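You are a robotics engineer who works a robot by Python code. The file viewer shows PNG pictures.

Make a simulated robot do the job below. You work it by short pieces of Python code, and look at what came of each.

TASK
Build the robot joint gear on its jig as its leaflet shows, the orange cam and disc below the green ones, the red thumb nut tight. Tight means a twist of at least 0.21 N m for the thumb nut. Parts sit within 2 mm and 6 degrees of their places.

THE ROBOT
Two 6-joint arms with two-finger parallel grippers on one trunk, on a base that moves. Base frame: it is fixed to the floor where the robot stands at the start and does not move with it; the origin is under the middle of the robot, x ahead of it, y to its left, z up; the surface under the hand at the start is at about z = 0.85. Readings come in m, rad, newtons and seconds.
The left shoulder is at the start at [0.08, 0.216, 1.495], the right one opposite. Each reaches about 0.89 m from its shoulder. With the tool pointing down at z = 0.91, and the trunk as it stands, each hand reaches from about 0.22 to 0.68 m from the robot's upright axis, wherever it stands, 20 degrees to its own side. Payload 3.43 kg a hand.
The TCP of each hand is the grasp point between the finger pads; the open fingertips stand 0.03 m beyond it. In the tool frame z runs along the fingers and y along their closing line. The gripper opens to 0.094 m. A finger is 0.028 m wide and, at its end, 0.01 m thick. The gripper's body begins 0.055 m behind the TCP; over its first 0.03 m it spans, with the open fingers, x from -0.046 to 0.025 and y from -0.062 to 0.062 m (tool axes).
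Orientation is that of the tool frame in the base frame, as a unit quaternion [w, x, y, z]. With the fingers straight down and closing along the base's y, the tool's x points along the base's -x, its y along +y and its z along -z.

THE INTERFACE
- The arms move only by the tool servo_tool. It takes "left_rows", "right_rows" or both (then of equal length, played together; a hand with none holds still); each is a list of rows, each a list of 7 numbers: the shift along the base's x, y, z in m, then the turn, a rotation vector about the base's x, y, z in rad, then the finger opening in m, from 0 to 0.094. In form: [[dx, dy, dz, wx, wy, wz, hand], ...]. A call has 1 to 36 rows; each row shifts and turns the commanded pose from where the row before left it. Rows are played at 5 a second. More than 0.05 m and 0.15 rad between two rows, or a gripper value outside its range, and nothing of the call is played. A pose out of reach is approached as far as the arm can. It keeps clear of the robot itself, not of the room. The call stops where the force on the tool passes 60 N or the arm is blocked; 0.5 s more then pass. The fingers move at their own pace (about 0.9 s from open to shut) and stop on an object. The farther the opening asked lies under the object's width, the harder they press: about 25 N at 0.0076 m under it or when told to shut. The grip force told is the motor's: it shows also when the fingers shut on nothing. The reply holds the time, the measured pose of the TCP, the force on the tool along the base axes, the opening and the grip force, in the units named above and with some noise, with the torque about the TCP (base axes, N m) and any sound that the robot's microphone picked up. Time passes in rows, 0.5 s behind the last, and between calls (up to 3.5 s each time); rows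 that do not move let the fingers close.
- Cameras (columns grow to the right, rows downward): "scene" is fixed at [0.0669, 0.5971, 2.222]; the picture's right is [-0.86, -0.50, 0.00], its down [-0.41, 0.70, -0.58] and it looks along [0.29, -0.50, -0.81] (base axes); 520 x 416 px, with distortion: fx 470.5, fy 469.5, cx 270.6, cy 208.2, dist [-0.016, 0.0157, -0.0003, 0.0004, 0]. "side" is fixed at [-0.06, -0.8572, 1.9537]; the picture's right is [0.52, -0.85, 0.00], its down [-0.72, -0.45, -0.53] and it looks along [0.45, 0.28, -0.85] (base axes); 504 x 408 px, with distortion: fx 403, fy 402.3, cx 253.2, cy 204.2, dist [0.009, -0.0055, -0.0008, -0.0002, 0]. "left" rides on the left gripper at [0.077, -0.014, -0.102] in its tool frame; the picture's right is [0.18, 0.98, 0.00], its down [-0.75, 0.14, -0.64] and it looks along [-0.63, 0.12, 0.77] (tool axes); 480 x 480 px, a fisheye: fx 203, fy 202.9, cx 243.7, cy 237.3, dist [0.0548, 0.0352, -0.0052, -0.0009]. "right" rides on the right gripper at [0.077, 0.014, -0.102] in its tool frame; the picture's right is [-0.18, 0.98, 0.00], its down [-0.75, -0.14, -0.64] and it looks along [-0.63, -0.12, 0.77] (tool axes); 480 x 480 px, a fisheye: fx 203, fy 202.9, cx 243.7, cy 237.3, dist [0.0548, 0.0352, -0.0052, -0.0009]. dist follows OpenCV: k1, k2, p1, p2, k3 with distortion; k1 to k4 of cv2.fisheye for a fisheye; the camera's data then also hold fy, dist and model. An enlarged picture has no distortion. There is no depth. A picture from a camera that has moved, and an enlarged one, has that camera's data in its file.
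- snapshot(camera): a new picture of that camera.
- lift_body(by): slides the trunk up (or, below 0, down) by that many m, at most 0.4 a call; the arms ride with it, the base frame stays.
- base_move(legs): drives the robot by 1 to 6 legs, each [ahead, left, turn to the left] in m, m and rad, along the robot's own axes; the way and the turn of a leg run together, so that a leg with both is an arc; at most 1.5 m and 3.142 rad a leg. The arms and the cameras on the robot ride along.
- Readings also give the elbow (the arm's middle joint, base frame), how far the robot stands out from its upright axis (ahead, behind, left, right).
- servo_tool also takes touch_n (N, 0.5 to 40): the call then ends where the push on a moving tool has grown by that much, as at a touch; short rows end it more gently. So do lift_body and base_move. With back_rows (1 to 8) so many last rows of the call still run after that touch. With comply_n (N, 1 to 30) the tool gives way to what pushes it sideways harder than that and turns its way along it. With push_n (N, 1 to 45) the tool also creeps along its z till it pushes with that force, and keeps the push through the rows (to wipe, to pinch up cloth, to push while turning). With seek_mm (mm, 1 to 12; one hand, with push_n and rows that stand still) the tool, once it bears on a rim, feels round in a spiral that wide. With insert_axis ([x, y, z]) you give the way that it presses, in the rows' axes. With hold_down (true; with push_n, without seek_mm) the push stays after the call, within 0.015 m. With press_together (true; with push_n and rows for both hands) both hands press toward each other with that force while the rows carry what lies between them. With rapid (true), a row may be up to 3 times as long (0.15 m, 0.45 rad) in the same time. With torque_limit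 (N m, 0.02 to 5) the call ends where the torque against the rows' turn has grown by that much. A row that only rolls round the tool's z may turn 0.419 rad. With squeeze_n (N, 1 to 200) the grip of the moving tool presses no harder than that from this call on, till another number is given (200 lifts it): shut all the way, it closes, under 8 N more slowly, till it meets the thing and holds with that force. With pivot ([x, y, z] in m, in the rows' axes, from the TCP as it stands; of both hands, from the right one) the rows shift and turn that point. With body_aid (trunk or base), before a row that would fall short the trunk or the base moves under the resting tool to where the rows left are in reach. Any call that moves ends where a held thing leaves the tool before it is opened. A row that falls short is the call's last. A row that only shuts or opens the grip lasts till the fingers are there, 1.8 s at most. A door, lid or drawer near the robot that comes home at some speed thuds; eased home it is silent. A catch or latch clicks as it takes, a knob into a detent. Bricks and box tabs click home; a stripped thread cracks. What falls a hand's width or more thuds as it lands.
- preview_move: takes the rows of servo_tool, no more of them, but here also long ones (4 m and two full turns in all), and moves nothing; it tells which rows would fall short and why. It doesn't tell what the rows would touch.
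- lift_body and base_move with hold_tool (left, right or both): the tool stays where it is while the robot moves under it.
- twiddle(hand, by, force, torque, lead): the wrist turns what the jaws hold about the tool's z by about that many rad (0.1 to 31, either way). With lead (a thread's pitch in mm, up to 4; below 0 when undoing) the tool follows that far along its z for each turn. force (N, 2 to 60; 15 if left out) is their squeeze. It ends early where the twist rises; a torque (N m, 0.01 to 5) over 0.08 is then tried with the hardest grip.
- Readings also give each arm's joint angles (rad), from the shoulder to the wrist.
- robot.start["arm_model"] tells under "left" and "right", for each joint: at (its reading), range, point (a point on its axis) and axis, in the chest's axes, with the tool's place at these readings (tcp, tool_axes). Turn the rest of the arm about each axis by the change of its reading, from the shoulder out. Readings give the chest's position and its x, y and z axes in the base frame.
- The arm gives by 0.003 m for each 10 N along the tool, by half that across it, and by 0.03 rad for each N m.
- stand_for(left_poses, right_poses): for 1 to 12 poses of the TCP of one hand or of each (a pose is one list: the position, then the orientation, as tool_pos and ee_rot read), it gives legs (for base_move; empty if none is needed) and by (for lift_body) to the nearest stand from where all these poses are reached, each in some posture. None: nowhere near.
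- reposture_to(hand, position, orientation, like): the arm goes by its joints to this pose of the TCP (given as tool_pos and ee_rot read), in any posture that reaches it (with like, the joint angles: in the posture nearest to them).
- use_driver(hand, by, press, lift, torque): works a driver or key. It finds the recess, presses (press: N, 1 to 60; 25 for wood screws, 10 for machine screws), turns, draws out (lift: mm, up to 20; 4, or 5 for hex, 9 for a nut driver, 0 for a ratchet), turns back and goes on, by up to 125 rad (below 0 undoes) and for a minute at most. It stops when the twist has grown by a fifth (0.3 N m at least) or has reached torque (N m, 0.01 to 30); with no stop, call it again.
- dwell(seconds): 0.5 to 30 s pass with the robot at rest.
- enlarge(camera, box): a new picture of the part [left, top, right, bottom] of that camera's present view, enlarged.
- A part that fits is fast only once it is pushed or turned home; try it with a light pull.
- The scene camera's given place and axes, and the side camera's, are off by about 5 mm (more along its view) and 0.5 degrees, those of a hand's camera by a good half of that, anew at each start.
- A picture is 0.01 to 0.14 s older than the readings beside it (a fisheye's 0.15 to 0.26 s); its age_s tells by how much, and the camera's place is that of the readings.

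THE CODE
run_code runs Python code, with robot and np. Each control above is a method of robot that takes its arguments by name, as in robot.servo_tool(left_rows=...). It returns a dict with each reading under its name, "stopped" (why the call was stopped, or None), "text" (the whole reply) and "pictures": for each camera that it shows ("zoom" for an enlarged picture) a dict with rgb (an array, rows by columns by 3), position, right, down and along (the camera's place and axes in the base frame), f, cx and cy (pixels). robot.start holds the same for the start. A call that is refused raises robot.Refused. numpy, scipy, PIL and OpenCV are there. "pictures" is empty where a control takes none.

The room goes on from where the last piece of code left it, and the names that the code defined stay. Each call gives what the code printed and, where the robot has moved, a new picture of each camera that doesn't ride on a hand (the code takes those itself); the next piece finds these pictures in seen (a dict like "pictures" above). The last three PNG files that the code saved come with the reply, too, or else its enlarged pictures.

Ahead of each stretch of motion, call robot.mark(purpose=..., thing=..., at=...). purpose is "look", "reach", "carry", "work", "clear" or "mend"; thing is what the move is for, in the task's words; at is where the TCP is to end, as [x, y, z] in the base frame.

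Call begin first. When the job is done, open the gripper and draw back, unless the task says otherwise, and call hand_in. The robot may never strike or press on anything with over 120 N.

Request:
begin()

```text
The code runs in /workdir/runs/start0.
clock: 0.0
left_tool_pos: [0.6372, -0.0198, 1.1828]
left_ee_rot: [0.001, 0.0, 1.0, 0.0]
left_contact_force: [0.2, 0.3, 0.5]
left_ft_torque: [-0.01, 0.0, 0.0]
left_finger_gap: 0.094
left_finger_force: 0.0
left_joint angles: [-0.398, 0.867, 0.0, 1.133, 0.0, -2.0, 0.398]
left_elbow: [0.3569, 0.0994, 1.2906]
right_tool_pos: [0.3922, -0.4753, 1.0]
right_ee_rot: [0.0, 0.001, 1.0, 0.0]
right_contact_force: [0.2, 0.9, 0.5]
right_ft_torque: [0.01, -0.01, 0.0]
right_finger_gap: 0.094
right_finger_force: 0.1
right_joint angles: [0.693, 0.152, 0.0, 1.733, 0.0, -1.885, -0.691]
right_elbow: [0.1514, -0.2736, 1.1432]
trunk travel left (down, up): [-0.826, 0.014]
robot x, y, heading: [0.0004, -0.0, 0.001]
stands out: [0.689, 0.337, 0.307, 0.536]
chest position: [0.0011, 0.0001, 1.4951]
chest axes: [[1.0, 0.0, -0.0003], [0.0, 1.0, 0.0001], [0.0003, -0.0001, 1.0]]
at 0 s; pictures: scene, side
```

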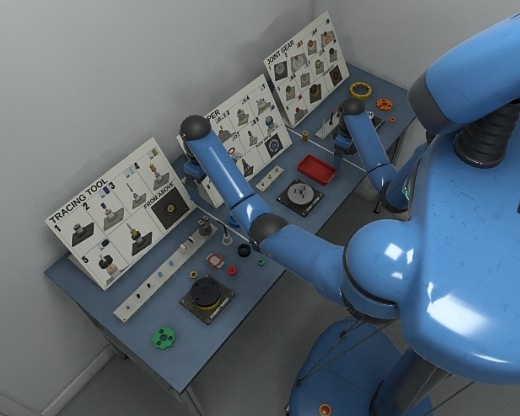

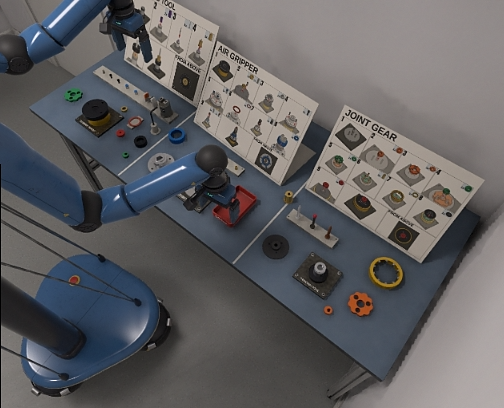

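```python
print(robot.start.keys())
print({k:v for k,v in robot.start['pictures']['side'].items() if k!='rgb'})
r=robot.enlarge(camera='side',box=[310,95,490,270])
print({k:v for k,v in r['pictures']['zoom'].items() if k!='rgb'}, r['pictures']['zoom']['rgb'].shape)
r=robot.enlarge(camera='side',box=[250,180,420,330])
r=robot.enlarge(camera='scene',box=[255,5,360,125])
```

```text
dict_keys(['stopped', 'text', 'clock', 'left_tool_pos', 'left_ee_rot', 'left_contact_force', 'left_ft_torque', 'left_finger_gap', 'left_finger_force', 'left_joint angles', 'left_elbow', 'right_tool_pos', 'right_ee_rot', 'right_contact_force', 'right_ft_torque', 'right_finger_gap', 'right_finger_force', 'right_joint angles', 'right_elbow', 'trunk travel left (down, up)', 'robot x, y, heading', 'stands out', 'chest position', 'chest axes', 'pictures', 'arm_model'])
{'position': array([-0.06  , -0.8572,  1.9537]), 'right': array([ 0.5249, -0.8512,  0.    ]), 'down': array([-0.7227, -0.4457, -0.5283]), 'along': array([ 0.4497,  0.2773, -0.849 ]), 'f': 403.0, 'cx': 253.2, 'cy': 204.2, 'fy': 402.3, 'dist': array([ 0.009 , -0.0055, -0.0008, -0.0002,  0.    ]), 'model': 'radial', 'age_s': 0.051}
{'position': array([-0.06  , -0.8572,  1.9537]), 'right': array([ 0.5249, -0.8512,  0.    ]), 'down': array([-0.7227, -0.4457, -0.5283]), 'along': array([ 0.4497,  0.2773, -0.849 ]), 'f': 939.5, 'cx': -84.5, 'cy': 254.6, 'age_s': 0.051} (408, 504, 3)
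at 0 s; pictures: 002_zoom.png, 003_zoom.png, 004_zoom.png
```

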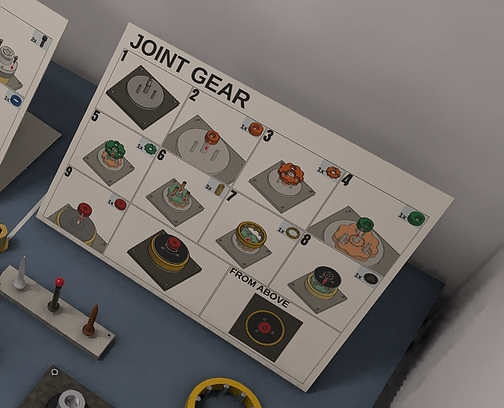

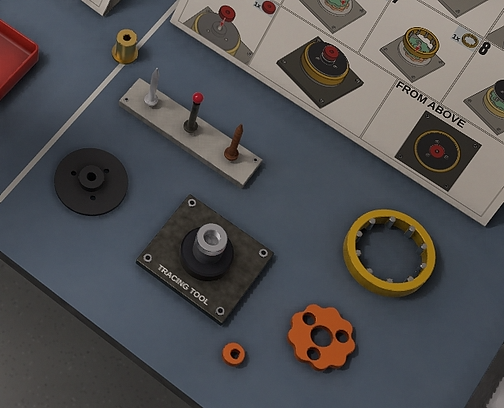

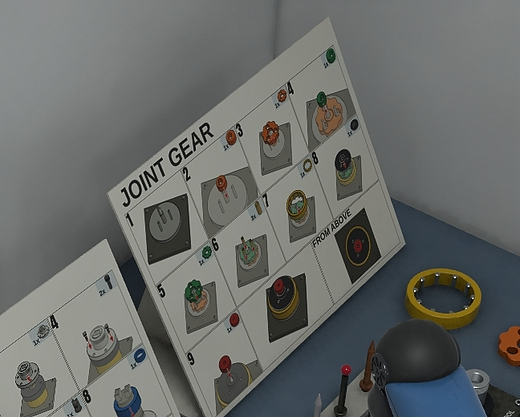

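```python
from PIL import Image
import cv2
def save(a,name,scale=1):
    im=Image.fromarray(a)
    if scale!=1: im=im.resize((int(im.width*scale),int(im.height*scale)),Image.LANCZOS)
    im.save(name)
def zoom(cam,box):
    return robot.enlarge(camera=cam,box=box)['pictures']['zoom']
def mosaic(cam,box,nx,ny):
    l,t,r,b=box
    rows=[]
    for j in range(ny):
        row=[]
        for i in range(nx):
            z=zoom(cam,[l+(r-l)*i/nx,t+(b-t)*j/ny,l+(r-l)*(i+1)/nx,t+(b-t)*(j+1)/ny])
            row.append(z['rgb'])
        rows.append(np.hstack(row))
    return np.vstack(rows)
m=mosaic('side',[320,105,488,241],2,2); save(m,'a.png',1.4)
z=zoom('side',[340,190,424,258]); save(z['rgb'],'b.png',2)
m=mosaic('scene',[260,35,346.6,104.3],1,1); save(m,'c.png',2)
```

```text
at 0 s; pictures: a.png, b.png, c.png
```

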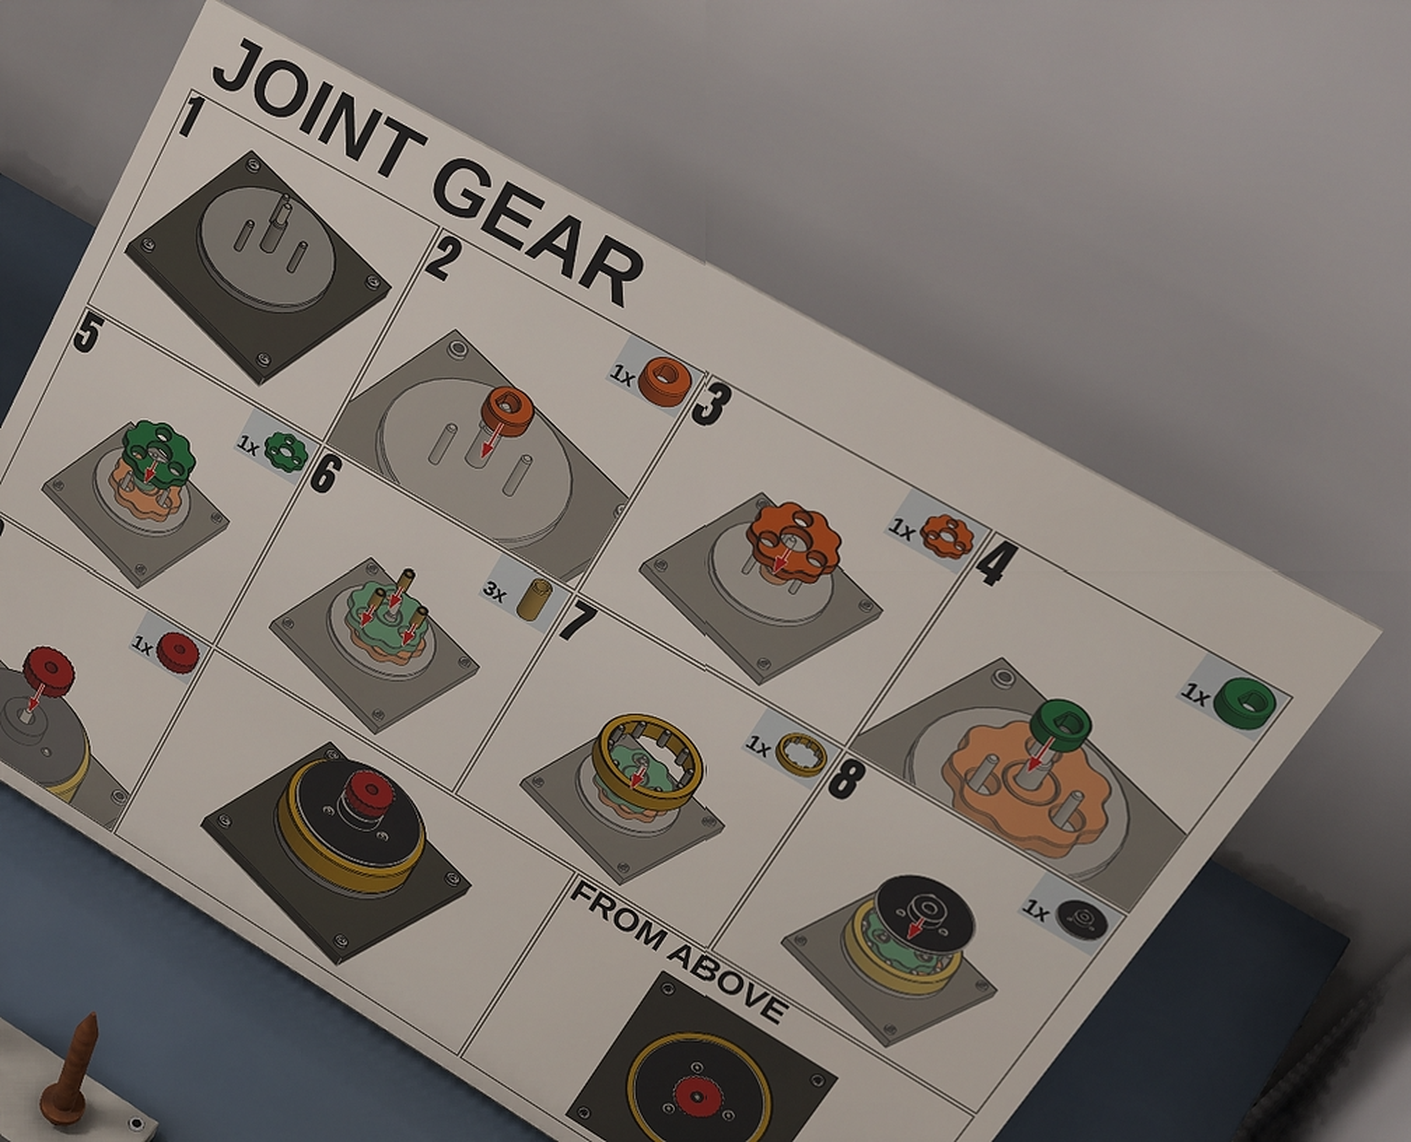

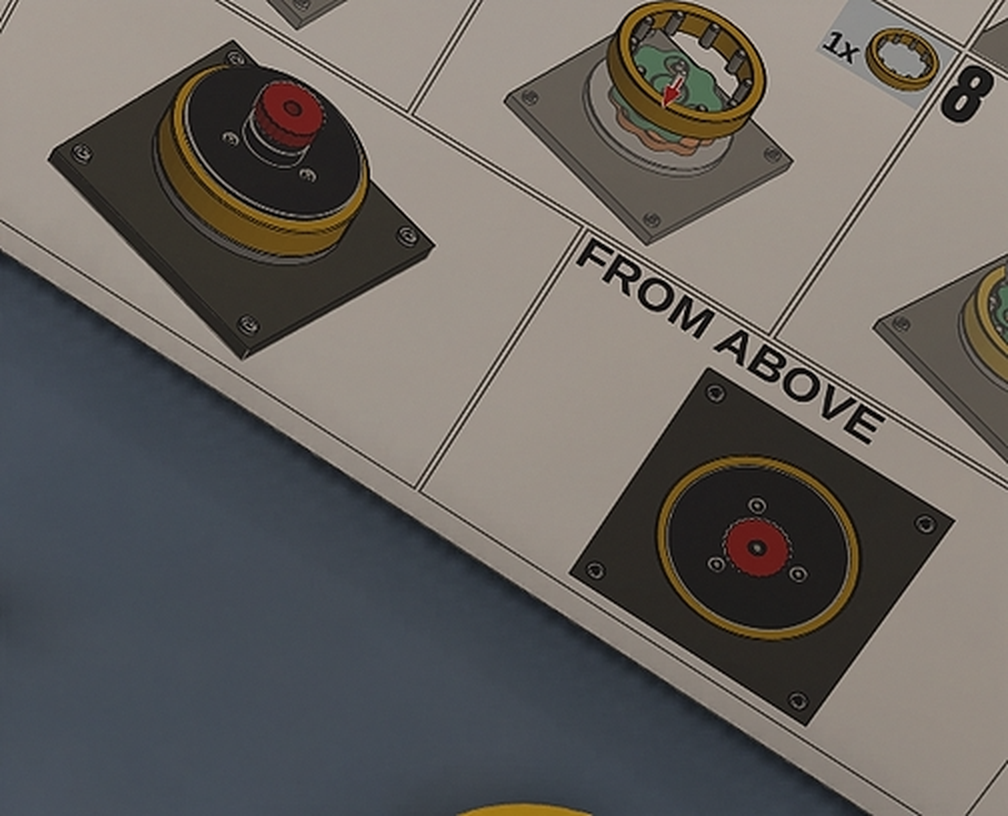

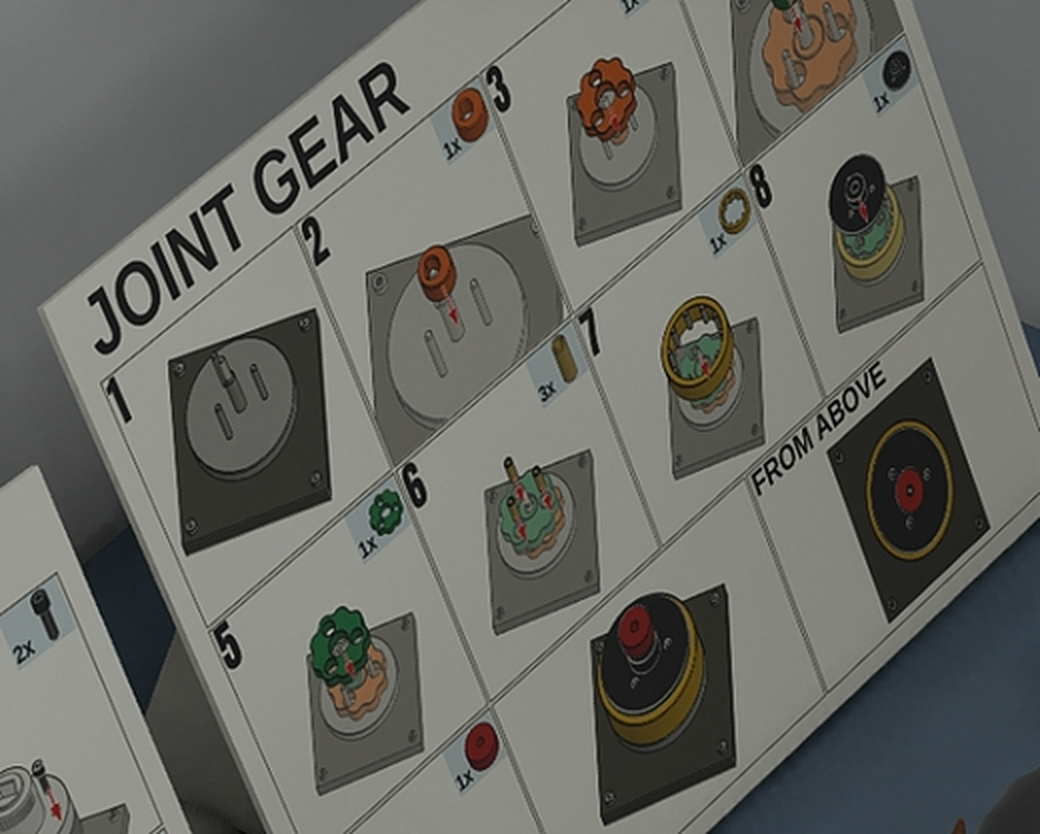

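```python
m=mosaic('scene',[110,215,283.2,353.6],2,2); save(m,'a.png',1.4)
m=mosaic('scene',[240,85,413.2,223.6],2,2); save(m,'b.png',1.4)
m=mosaic('side',[50,55,218,191],2,2); save(m,'c.png',1.4)
```

```text
at 0 s; pictures: a.png, b.png, c.png
```

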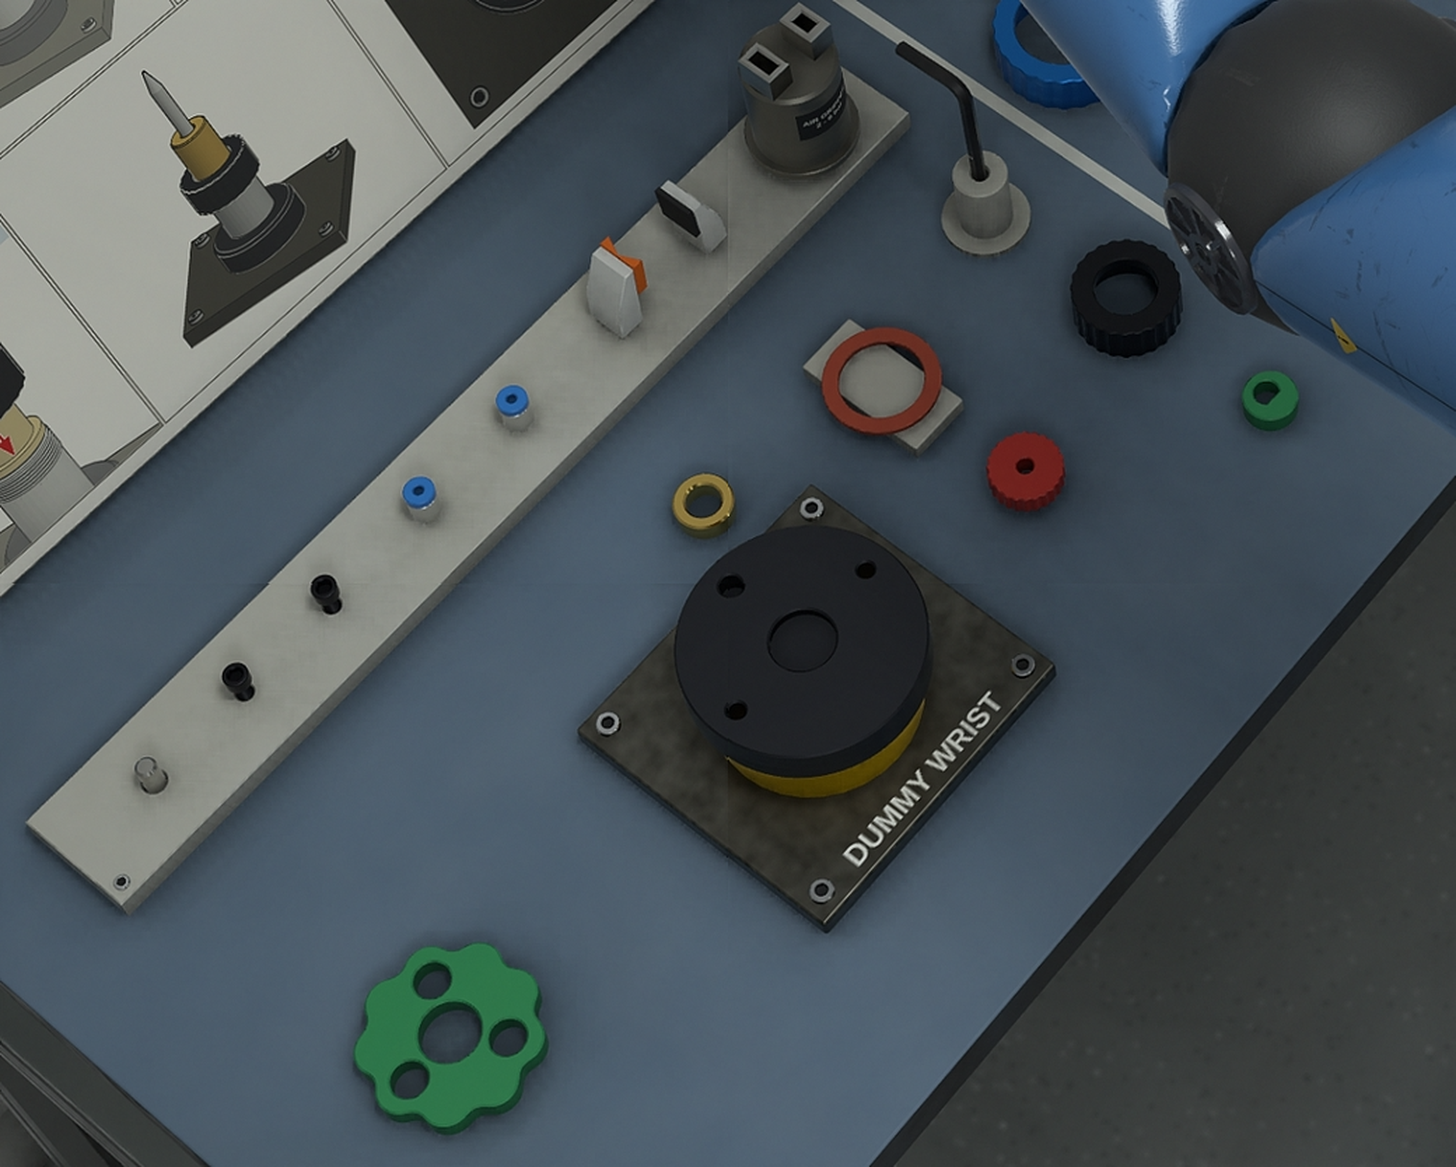

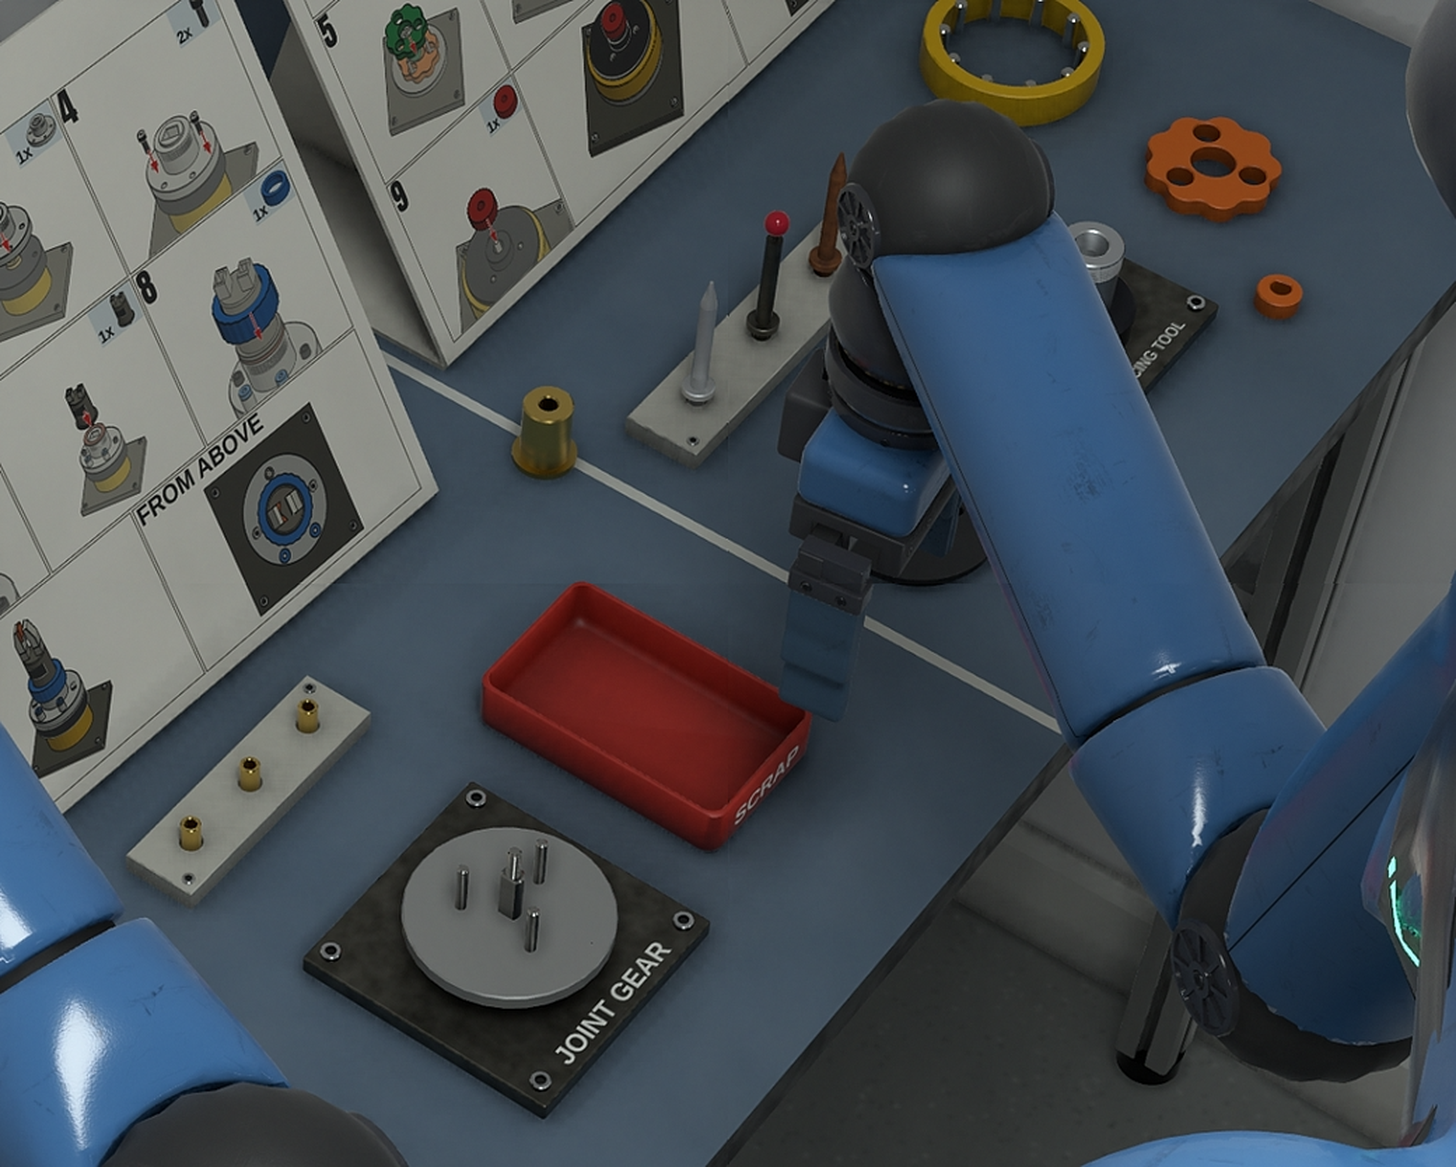

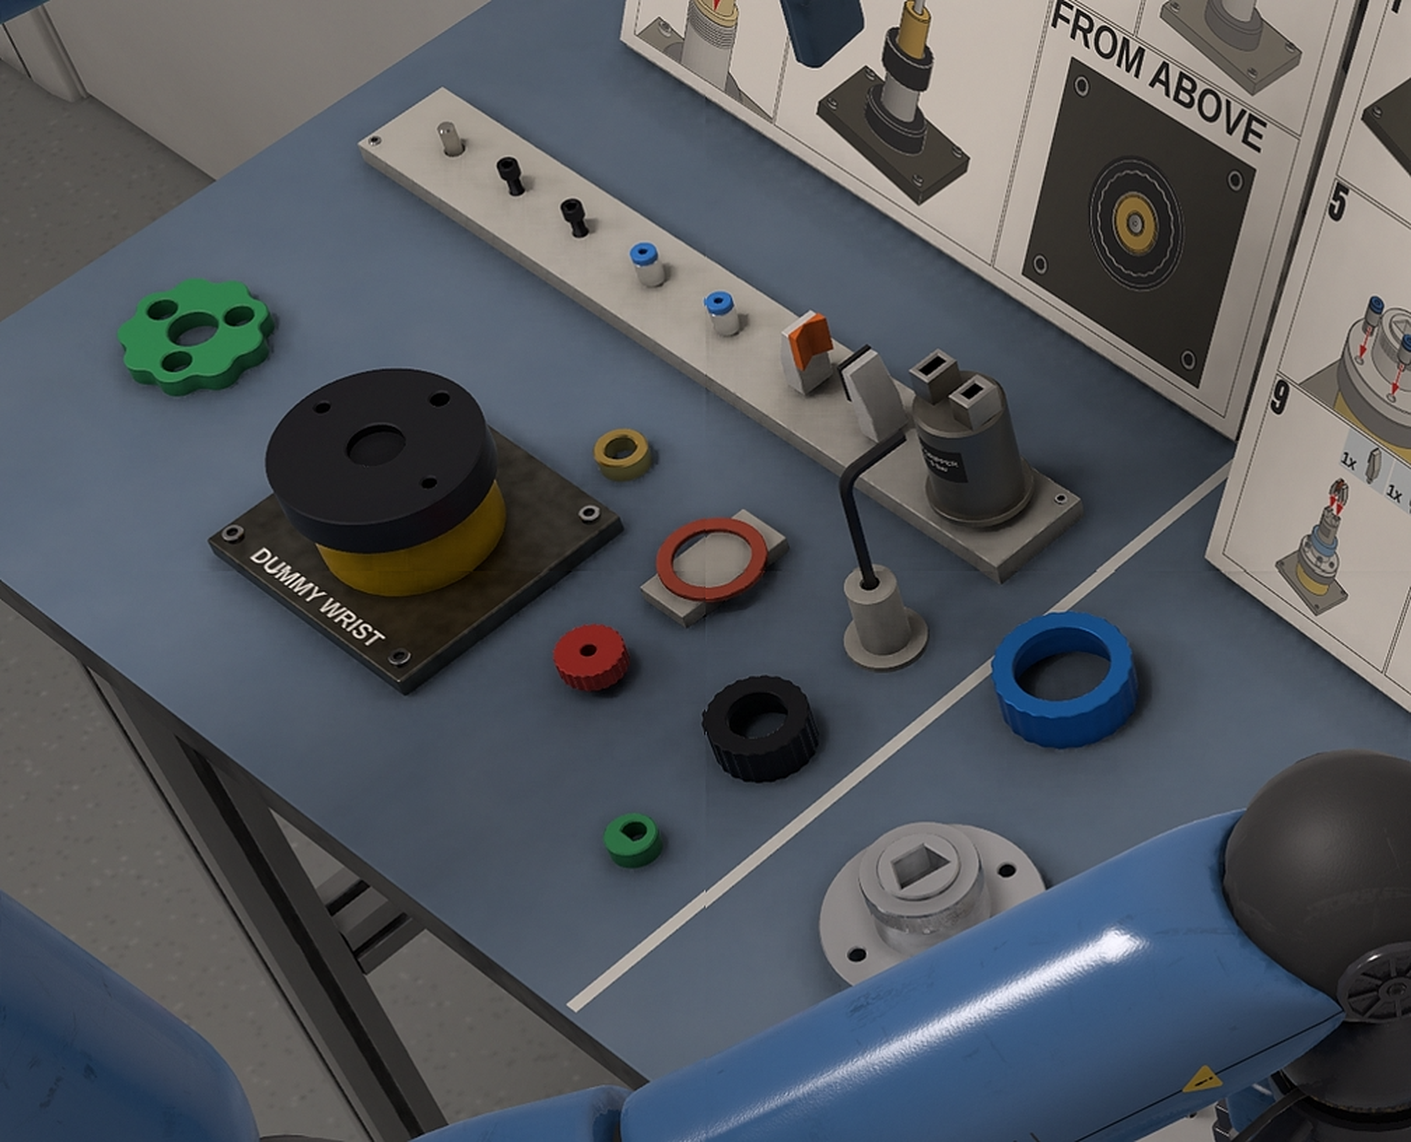

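```python
from scipy.spatial.transform import Rotation as Rot
def Kd(p):
    K=np.array([[p['f'],0,p['cx']],[0,p.get('fy',p['f']),p['cy']],[0,0,1.]])
    return K,p.get('dist',None),p.get('model',None)
def Rc(p): return np.array([p['right'],p['down'],p['along']]).T
def ray(p,uv):
    uv=np.atleast_2d(np.array(uv,float))
    K,d,m=Kd(p)
    if d is None: n=(uv-K[:2,2])/[K[0,0],K[1,1]]
    elif m=='radial': n=cv2.undistortPoints(uv[:,None,:],K,np.array(d))[:,0]
    else: n=cv2.fisheye.undistortPoints(uv[:,None,:],K,np.array(d))[:,0]
    v=np.c_[n,np.ones(len(n))]@Rc(p).T
    return v/np.linalg.norm(v,axis=1,keepdims=True)
def onz(p,uv,z):
    v=ray(p,uv); o=np.array(p['position'])
    return (o+v*((z-o[2])/v[:,2:3])).squeeze()
def proj(p,X):
    X=np.atleast_2d(np.array(X,float)); K,d,m=Kd(p)
    c=np.linalg.solve(Rc(p),(X-np.array(p['position'])).T).T
    if d is None: return c[:,:2]/c[:,2:]*[K[0,0],K[1,1]]+K[:2,2]
    if m=='radial': return cv2.projectPoints(c,np.zeros(3),np.zeros(3),K,np.array(d))[0][:,0]
    return cv2.fisheye.projectPoints(c[:,None,:].copy(),np.zeros(3),np.zeros(3),K,np.array(d))[0][:,0]
def tri(obs):
    A=np.zeros((3,3));b=np.zeros(3)
    for p,uv in obs:
        v=ray(p,uv)[0];M=np.eye(3)-np.outer(v,v);A+=M;b+=M@np.array(p['position'])
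    X=np.linalg.solve(A,b)
    res=[np.linalg.norm(np.cross(ray(p,uv)[0],X-np.array(p['position']))) for p,uv in obs]
    return X,res
np.set_printoptions(precision=4,suppress=True,linewidth=150)
SC=robot.start['pictures']['scene'];SD=robot.start['pictures']['side']
for n,a,b in [('ocam',(392,120),(328.5,310)),('odisc',(384.5,104),(360.3,303.5)),('ring',(360.5,89),(386,271)),('gcam',(261,262),(125.3,154)),('gdisc',(163.5,338),(73.3,94.3)),('nut',(232,270.3),(120,132.3))]:
    print(n,tri([(SC,a),(SD,b)]))
print('jig',onz(SC,(300.7,193.7),0.87)); print('sleeves',onz(SC,[(262.6,183),(269.6,176),(276.6,169)],0.88)); print('cover',onz(SD,(275.5,245),0.87))
L0=robot.snapshot(camera='left')['pictures']['left'];R0=robot.snapshot(camera='right')['pictures']['right']
save(L0['rgb'],'a.png',2);save(R0['rgb'],'b.png',2)
print({k:v for k,v in R0.items() if k!='rgb'})
print(robot.start['arm_model'])
```

```text
ocam (array([ 0.3375, -0.8571,  0.8807]), [np.float64(0.008570828906925416), np.float64(0.008570828906925477)])
odisc (array([ 0.3976, -0.9228,  0.8867]), [np.float64(0.009410387557409701), np.float64(0.009410387557409578)])
ring (array([ 0.518 , -0.9459,  0.8967]), [np.float64(0.00972377803891183), np.float64(0.009723778038911854)])
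gcam (array([ 0.4608, -0.0297,  0.8794]), [np.float64(0.008000752376793709), np.float64(0.008000752376793669)])
gdisc (array([0.5786, 0.3316, 0.8775]), [np.float64(0.007591772631633041), np.float64(0.007591772631633042)])
nut (array([0.5227, 0.0461, 0.8862]), [np.float64(0.008416312091344648), np.float64(0.008416312091344415)])
jig [ 0.4922 -0.35    0.87  ]
sleeves [[ 0.6324 -0.3165  0.88  ]
 [ 0.627  -0.3579  0.88  ]
 [ 0.6215 -0.4003  0.88  ]]
cover [ 0.4268 -0.6351  0.87  ]
{'position': array([ 0.3135, -0.4594,  1.1008]), 'right': array([0.1844, 0.9828, 0.0013]), 'down': array([ 0.7533, -0.1421,  0.6422]), 'along': array([ 0.6313, -0.1174, -0.7665]), 'f': 203.0, 'cx': 243.7, 'cy': 237.3, 'fy': 202.9, 'dist': array([ 0.0548,  0.0352, -0.0052, -0.0009]), 'model': 'fisheye', 'age_s': 0.201}
{'left': {'at': [-0.39863, 0.8683, 0.0, 1.13254, -0.00017, -2.00067, 0.39794], 'range': [[-1.8675, 1.8675], [-1.15192, 2.16421], [0.0, 0.0], [0.03491, 2.56563], [-2.86234, 2.86234], [-2.00713, 2.00713], [-3.00197, 3.00197]], 'point': [[0.0796, 0.2158, 0.1021], [0.0796, 0.2158, 0.0002], [0.1561, 0.1836, -0.07], [0.3567, 0.0991, -0.2057], [0.456, 0.0573, -0.1969], [0.6369, -0.0189, -0.1068], [0.6369, -0.0189, -0.1768]], 'axis': [[-0.0003, 0.0001, 1.0], [-0.3881, -0.9216, 0.0], [0.0, 0.0, 0.0], [-0.3881, -0.9216, 0.0], [-0.8376, 0.3527, -0.4171], [-0.388, -0.9217, -0.0002], [-0.0003, -0.0001, 1.0]], 'slides': [False, False, False, False, False, False, False], 'tcp': [0.6369, -0.0188, -0.3118], 'tool_axes': [[-1.0, 0.0005, -0.0003], [0.0005, 1.0, 0.0001], [0.0003, 0.0001, -1.0]]}, 'right': {'at': [0.69307, 0.15115, 0.0, 1.73398, 0.00052, -1.88426, -0.69185], 'range': [[-1.8675, 1.8675], [-1.15192, 2.16421], [0.0, 0.0], [0.03491, 2.56563], [-2.86234, 2.86234], [-2.00713, 2.00713], [-3.00197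, 3.00197]], 'point': [[0.0796, -0.2155, 0.1021], [0.0796, -0.2155, 0.0003], [0.0923, -0.2259, -0.1072], [0.1499, -0.2738, -0.3525], [0.233, -0.3428, -0.3562], [0.391, -0.474, -0.2894], [0.3911, -0.474, -0.3594]], 'axis': [[0.0003, -0.0001, -1.0], [-0.6388, -0.7693, -0.0001], [0.0, 0.0, 0.0], [-0.6388, -0.7693, -0.0001], [0.7316, -0.6075, 0.3094], [-0.6387, -0.7695, -0.0006], [0.0013, -0.0002, -1.0]], 'slides': [False, False, False, False, False, False, False], 'tcp': [0.3913, -0.474, -0.4944], 'tool_axes': [[-1.0, 0.001, -0.0013], [0.001, 1.0, -0.0002], [0.0013, -0.0002, -1.0]]}}
at 0 s; pictures: a.png, b.png
```

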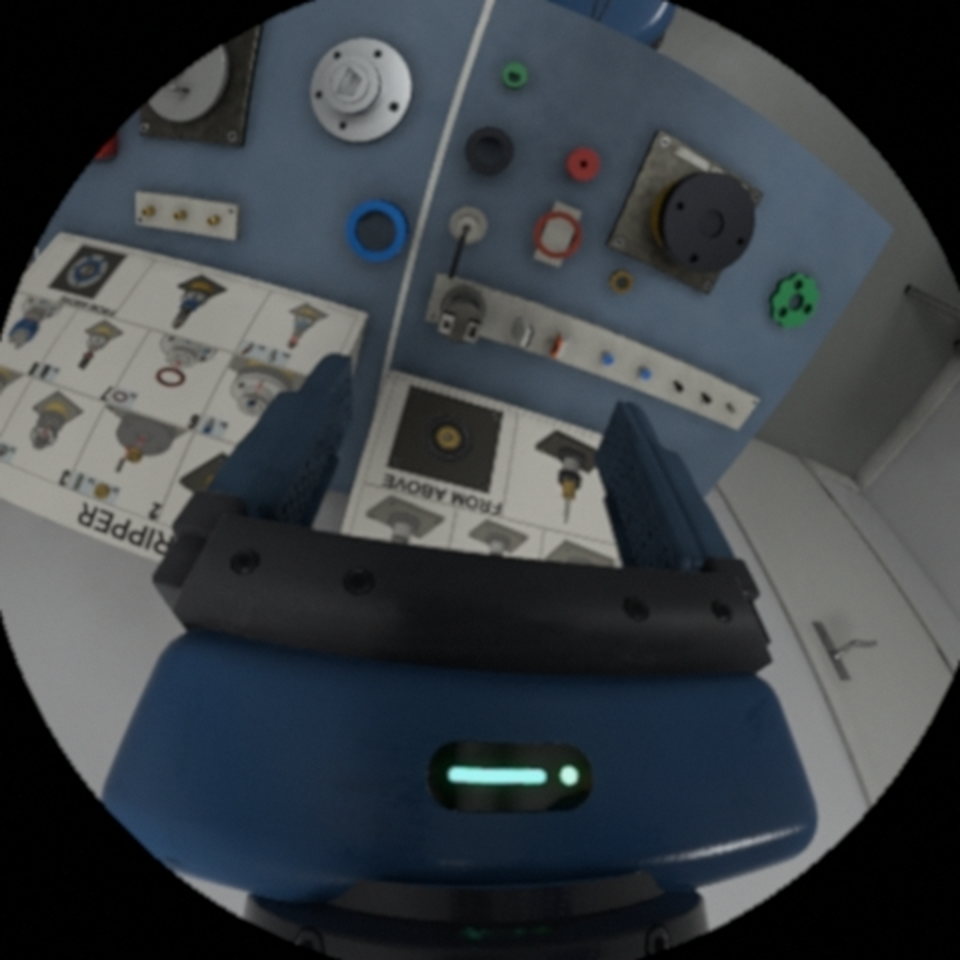

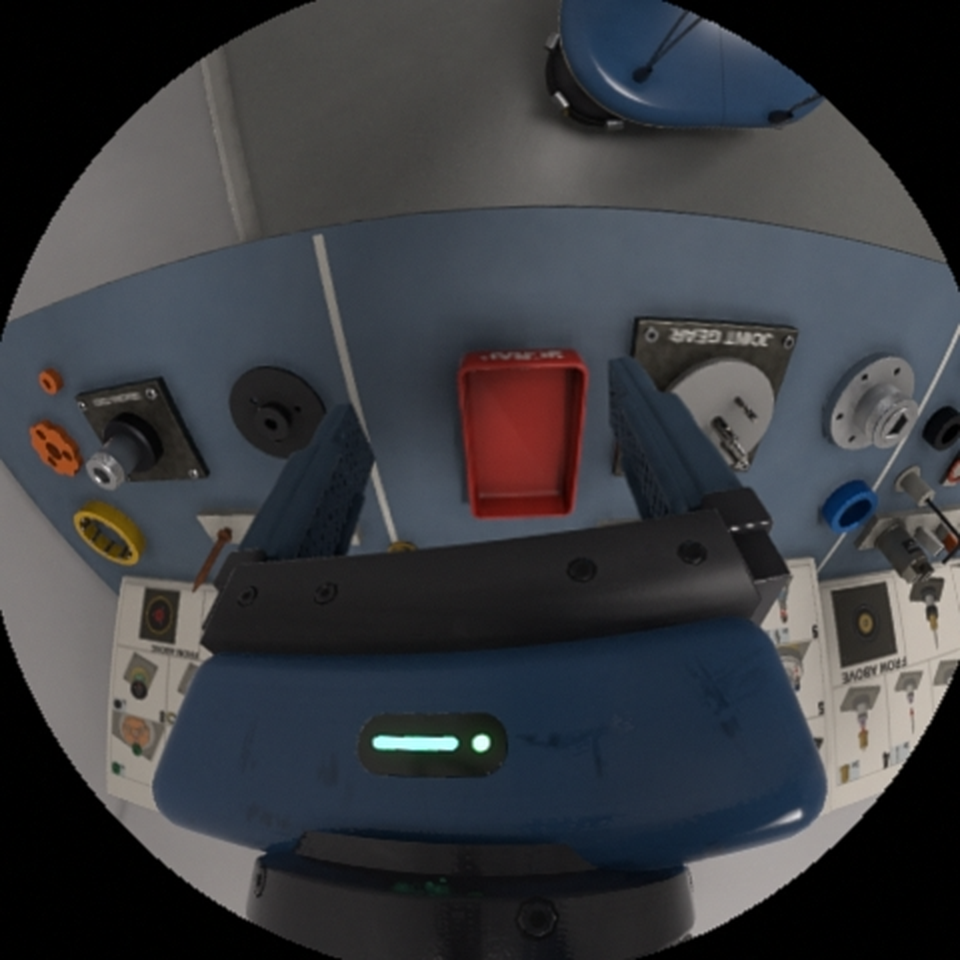

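```python
def zat(cam,X,half,p=None):
    if p is None: p={'scene':SC,'side':SD}.get(cam)
    if p is None: p=robot.snapshot(camera=cam)['pictures'][cam]
    u,v=proj(p,X)[0]; H,W=p['rgb'].shape[:2]
    hx=half;hy=half*H/W
    u=np.clip(u,hx,W-hx);v=np.clip(v,hy,H-hy)
    return zoom(cam,[float(u-hx),float(v-hy),float(u+hx),float(v+hy)])
z1=zoom('scene',[283,178,319,207]);print({k:v for k,v in z1.items() if k!='rgb'},z1['rgb'].shape)
z2=zoom('right',[325,165,405,245]);print({k:v for k,v in z2.items() if k!='rgb'},z2['rgb'].shape)
z3=zoom('left',[55,5,135,85]);print({k:v for k,v in z3.items() if k!='rgb'},z3['rgb'].shape)
save(z1['rgb'],'a.png',2);save(z2['rgb'],'b.png',2);save(z3['rgb'],'c.png',2)
```

```text
{'position': array([0.0669, 0.5971, 2.222 ]), 'right': array([-0.8643, -0.503 ,  0.    ]), 'down': array([-0.409 ,  0.7027, -0.5821]), 'along': array([ 0.2928, -0.5031, -0.8131]), 'f': 6756.0, 'cx': -176.8, 'cy': 434.2, 'age_s': 0.057} (417, 520, 3)
{'position': array([ 0.3135, -0.4594,  1.1008]), 'right': array([0.1844, 0.9828, 0.0013]), 'down': array([ 0.7533, -0.1421,  0.6422]), 'along': array([ 0.6313, -0.1174, -0.7665]), 'f': 836.2, 'cx': -350.5, 'cy': 407.0, 'age_s': 0.201} (480, 480, 3)
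{'position': array([ 0.561 , -0.0339,  1.2845]), 'right': array([-0.1846,  0.9828,  0.0013]), 'down': array([0.7532, 0.1407, 0.6426]), 'along': array([ 0.6315,  0.1195, -0.7662]), 'f': 329.7, 'cx': 707.0, 'cy': 707.0, 'age_s': 0.234} (480, 480, 3)
at 0 s; pictures: a.png, b.png, c.png
```

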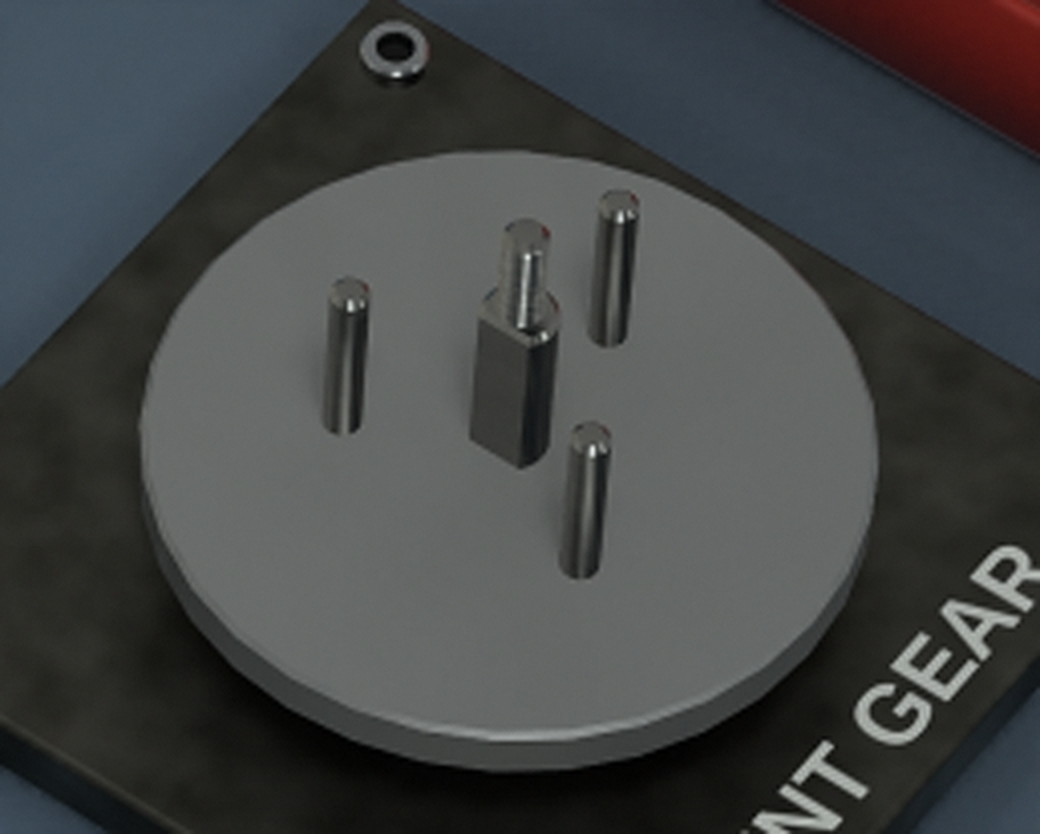

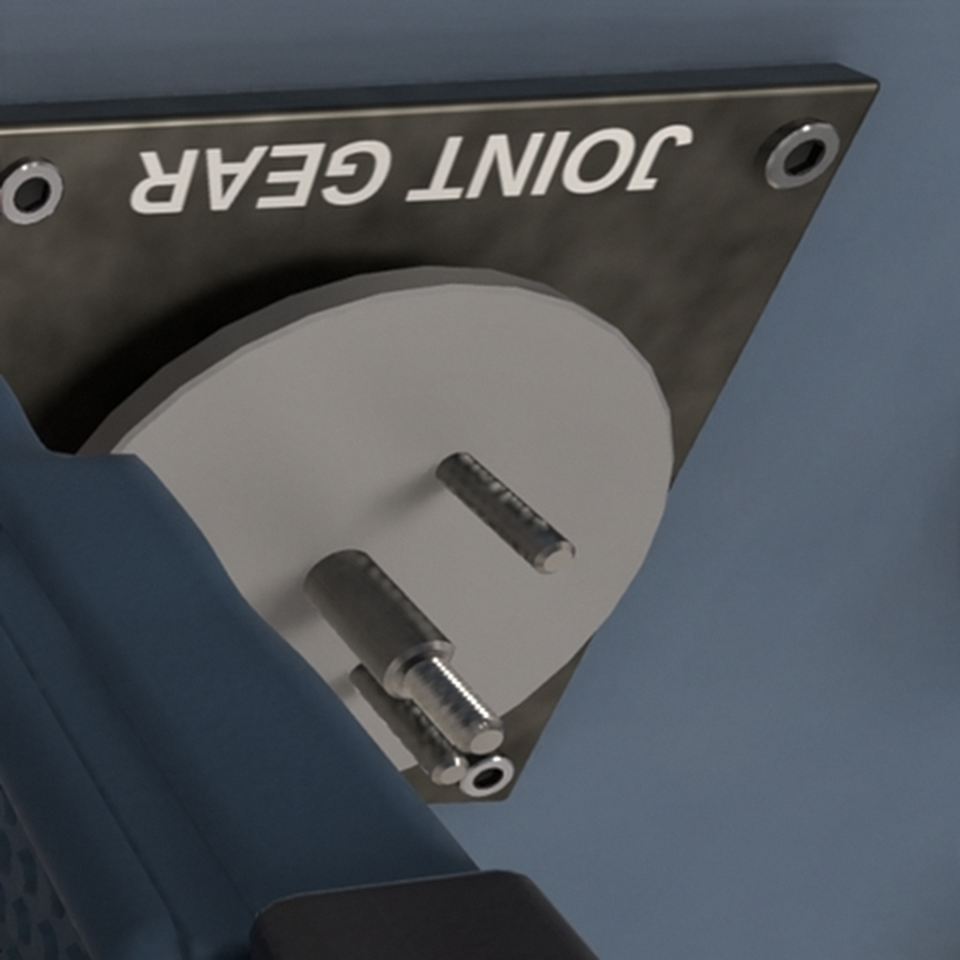

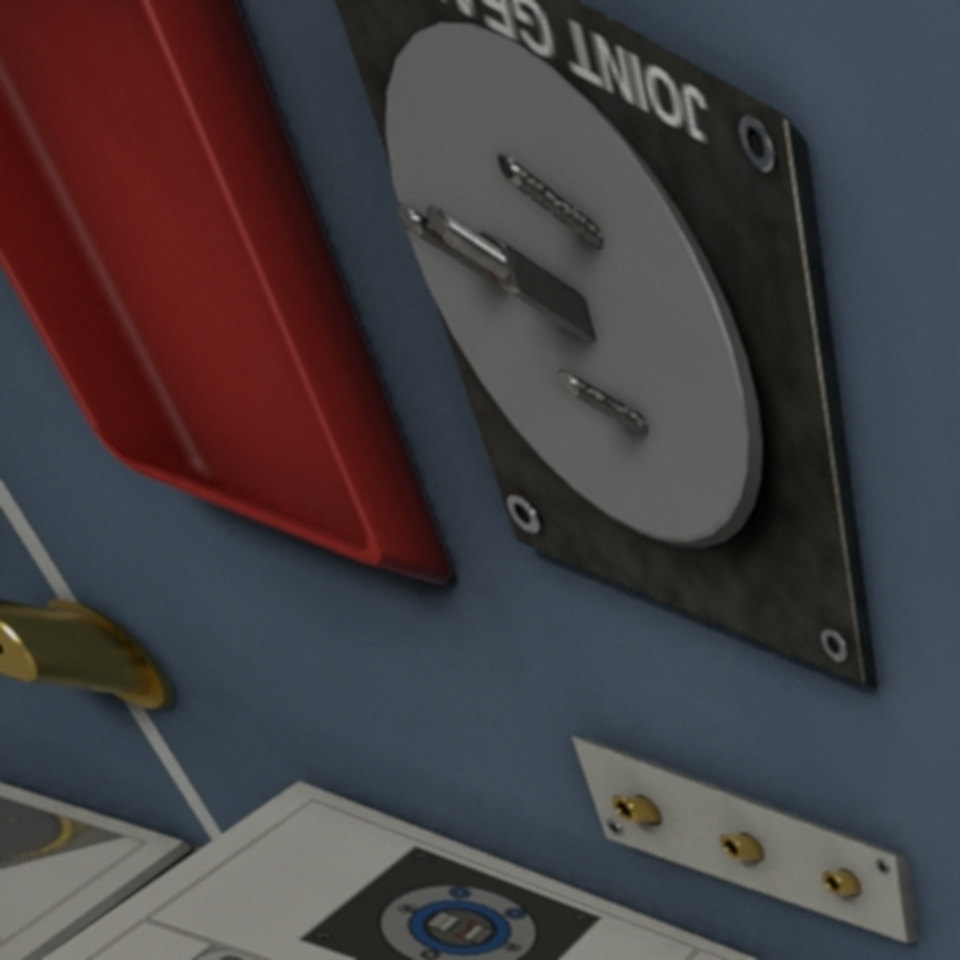

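```python
from PIL import ImageDraw
def ortho(p,c,half,n=600,grid=0.01,interp=cv2.INTER_CUBIC):
    # top-down view: up=+x, left=+y
    c=np.array(c,float)
    s=(np.arange(n)+0.5)/n*2*half-half
    X=np.stack([c[0]-s[:,None]+0*s[None,:],c[1]-s[None,:]+0*s[:,None],np.full((n,n),c[2])],-1).reshape(-1,3)
    uv=proj(p,X).reshape(n,n,2).astype(np.float32)
    im=cv2.remap(p['rgb'],uv[...,0],uv[...,1],interp)
    if grid:
        I=Image.fromarray(im);d=ImageDraw.Draw(I)
        for k in np.arange(np.ceil((c[0]-half)/grid),np.floor((c[0]+half)/grid)+1):
            v=(c[0]-k*grid+half)/(2*half)*n; d.line([(0,v),(8,v)],fill=(255,255,0)); d.text((10,v-5),'%.0f'%(k*grid*1000),fill=(255,255,0))
        for k in np.arange(np.ceil((c[1]-half)/grid),np.floor((c[1]+half)/grid)+1):
            u=(c[1]-k*grid+half)/(2*half)*n; d.line([(u,0),(u,8)],fill=(255,255,0)); d.text((u-10,10),'%.0f'%(k*grid*1000),fill=(255,255,0))
        im=np.array(I)
    return im
def bright(im,g=0.6): return (255*(im/255.)**g).astype(np.uint8)
P={}
for n,uv,z in [('ocam',(328.5,310),0.86),('odisc',(360.3,303.5),0.86),('ring',(386,271),0.87),('cover',(275.5,245.5),0.853),('gcam',(125.3,154),0.86),('gdisc',(73.3,94.3),0.86),('nut',(120,132.3),0.865)]:
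    P[n]=onz(SD,uv,z);print(n,P[n])
ims=[]
ZS={}
for n,h,hh in [('ocam',0.02,10),('odisc',0.045,20),('ring',0.06,25),('cover',0.05,22),('gcam',0.02,10),('gdisc',0.045,16)]:
    ZS[n]=zat('side',P[n],hh); ims.append(bright(ortho(ZS[n],P[n],h,500),0.7))
save(np.vstack([np.hstack(ims[:3]),np.hstack(ims[3:])]),'a.png')
ims=[];ZC={};PC={}
for n,uv,z,h,hh in [('ocam',(392,120),0.86,0.02,10),('odisc',(384.5,104),0.86,0.045,14),('ring',(360.5,89),0.87,0.06,18),('jig',(300.7,193.7),0.87,0.05,18),('gcam',(261,262),0.86,0.02,10),('gdisc',(163.5,338),0.86,0.045,20)]:
    PC[n]=onz(SC,uv,z);print(n,PC[n])
    ZC[n]=zat('scene',PC[n],hh); ims.append(bright(ortho(ZC[n],PC[n],h,500),0.7))
save(np.vstack([np.hstack(ims[:3]),np.hstack(ims[3:])]),'b.png')
```

```text
ocam [ 0.336 -0.856  0.86 ]
odisc [ 0.3987 -0.9229  0.86  ]
ring [ 0.5214 -0.9463  0.87  ]
cover [ 0.433  -0.6325  0.853 ]
gcam [ 0.4613 -0.0157  0.86  ]
gdisc [0.5802 0.3488 0.86  ]
nut [0.5247 0.0625 0.865 ]
ocam [ 0.3504 -0.884   0.86  ]
odisc [ 0.4139 -0.9588  0.86  ]
ring [ 0.5373 -0.984   0.87  ]
jig [ 0.4922 -0.35    0.87  ]
gcam [ 0.4749 -0.0411  0.86  ]
gdisc [0.5934 0.3265 0.86  ]
at 0 s; pictures: a.png, b.png
```

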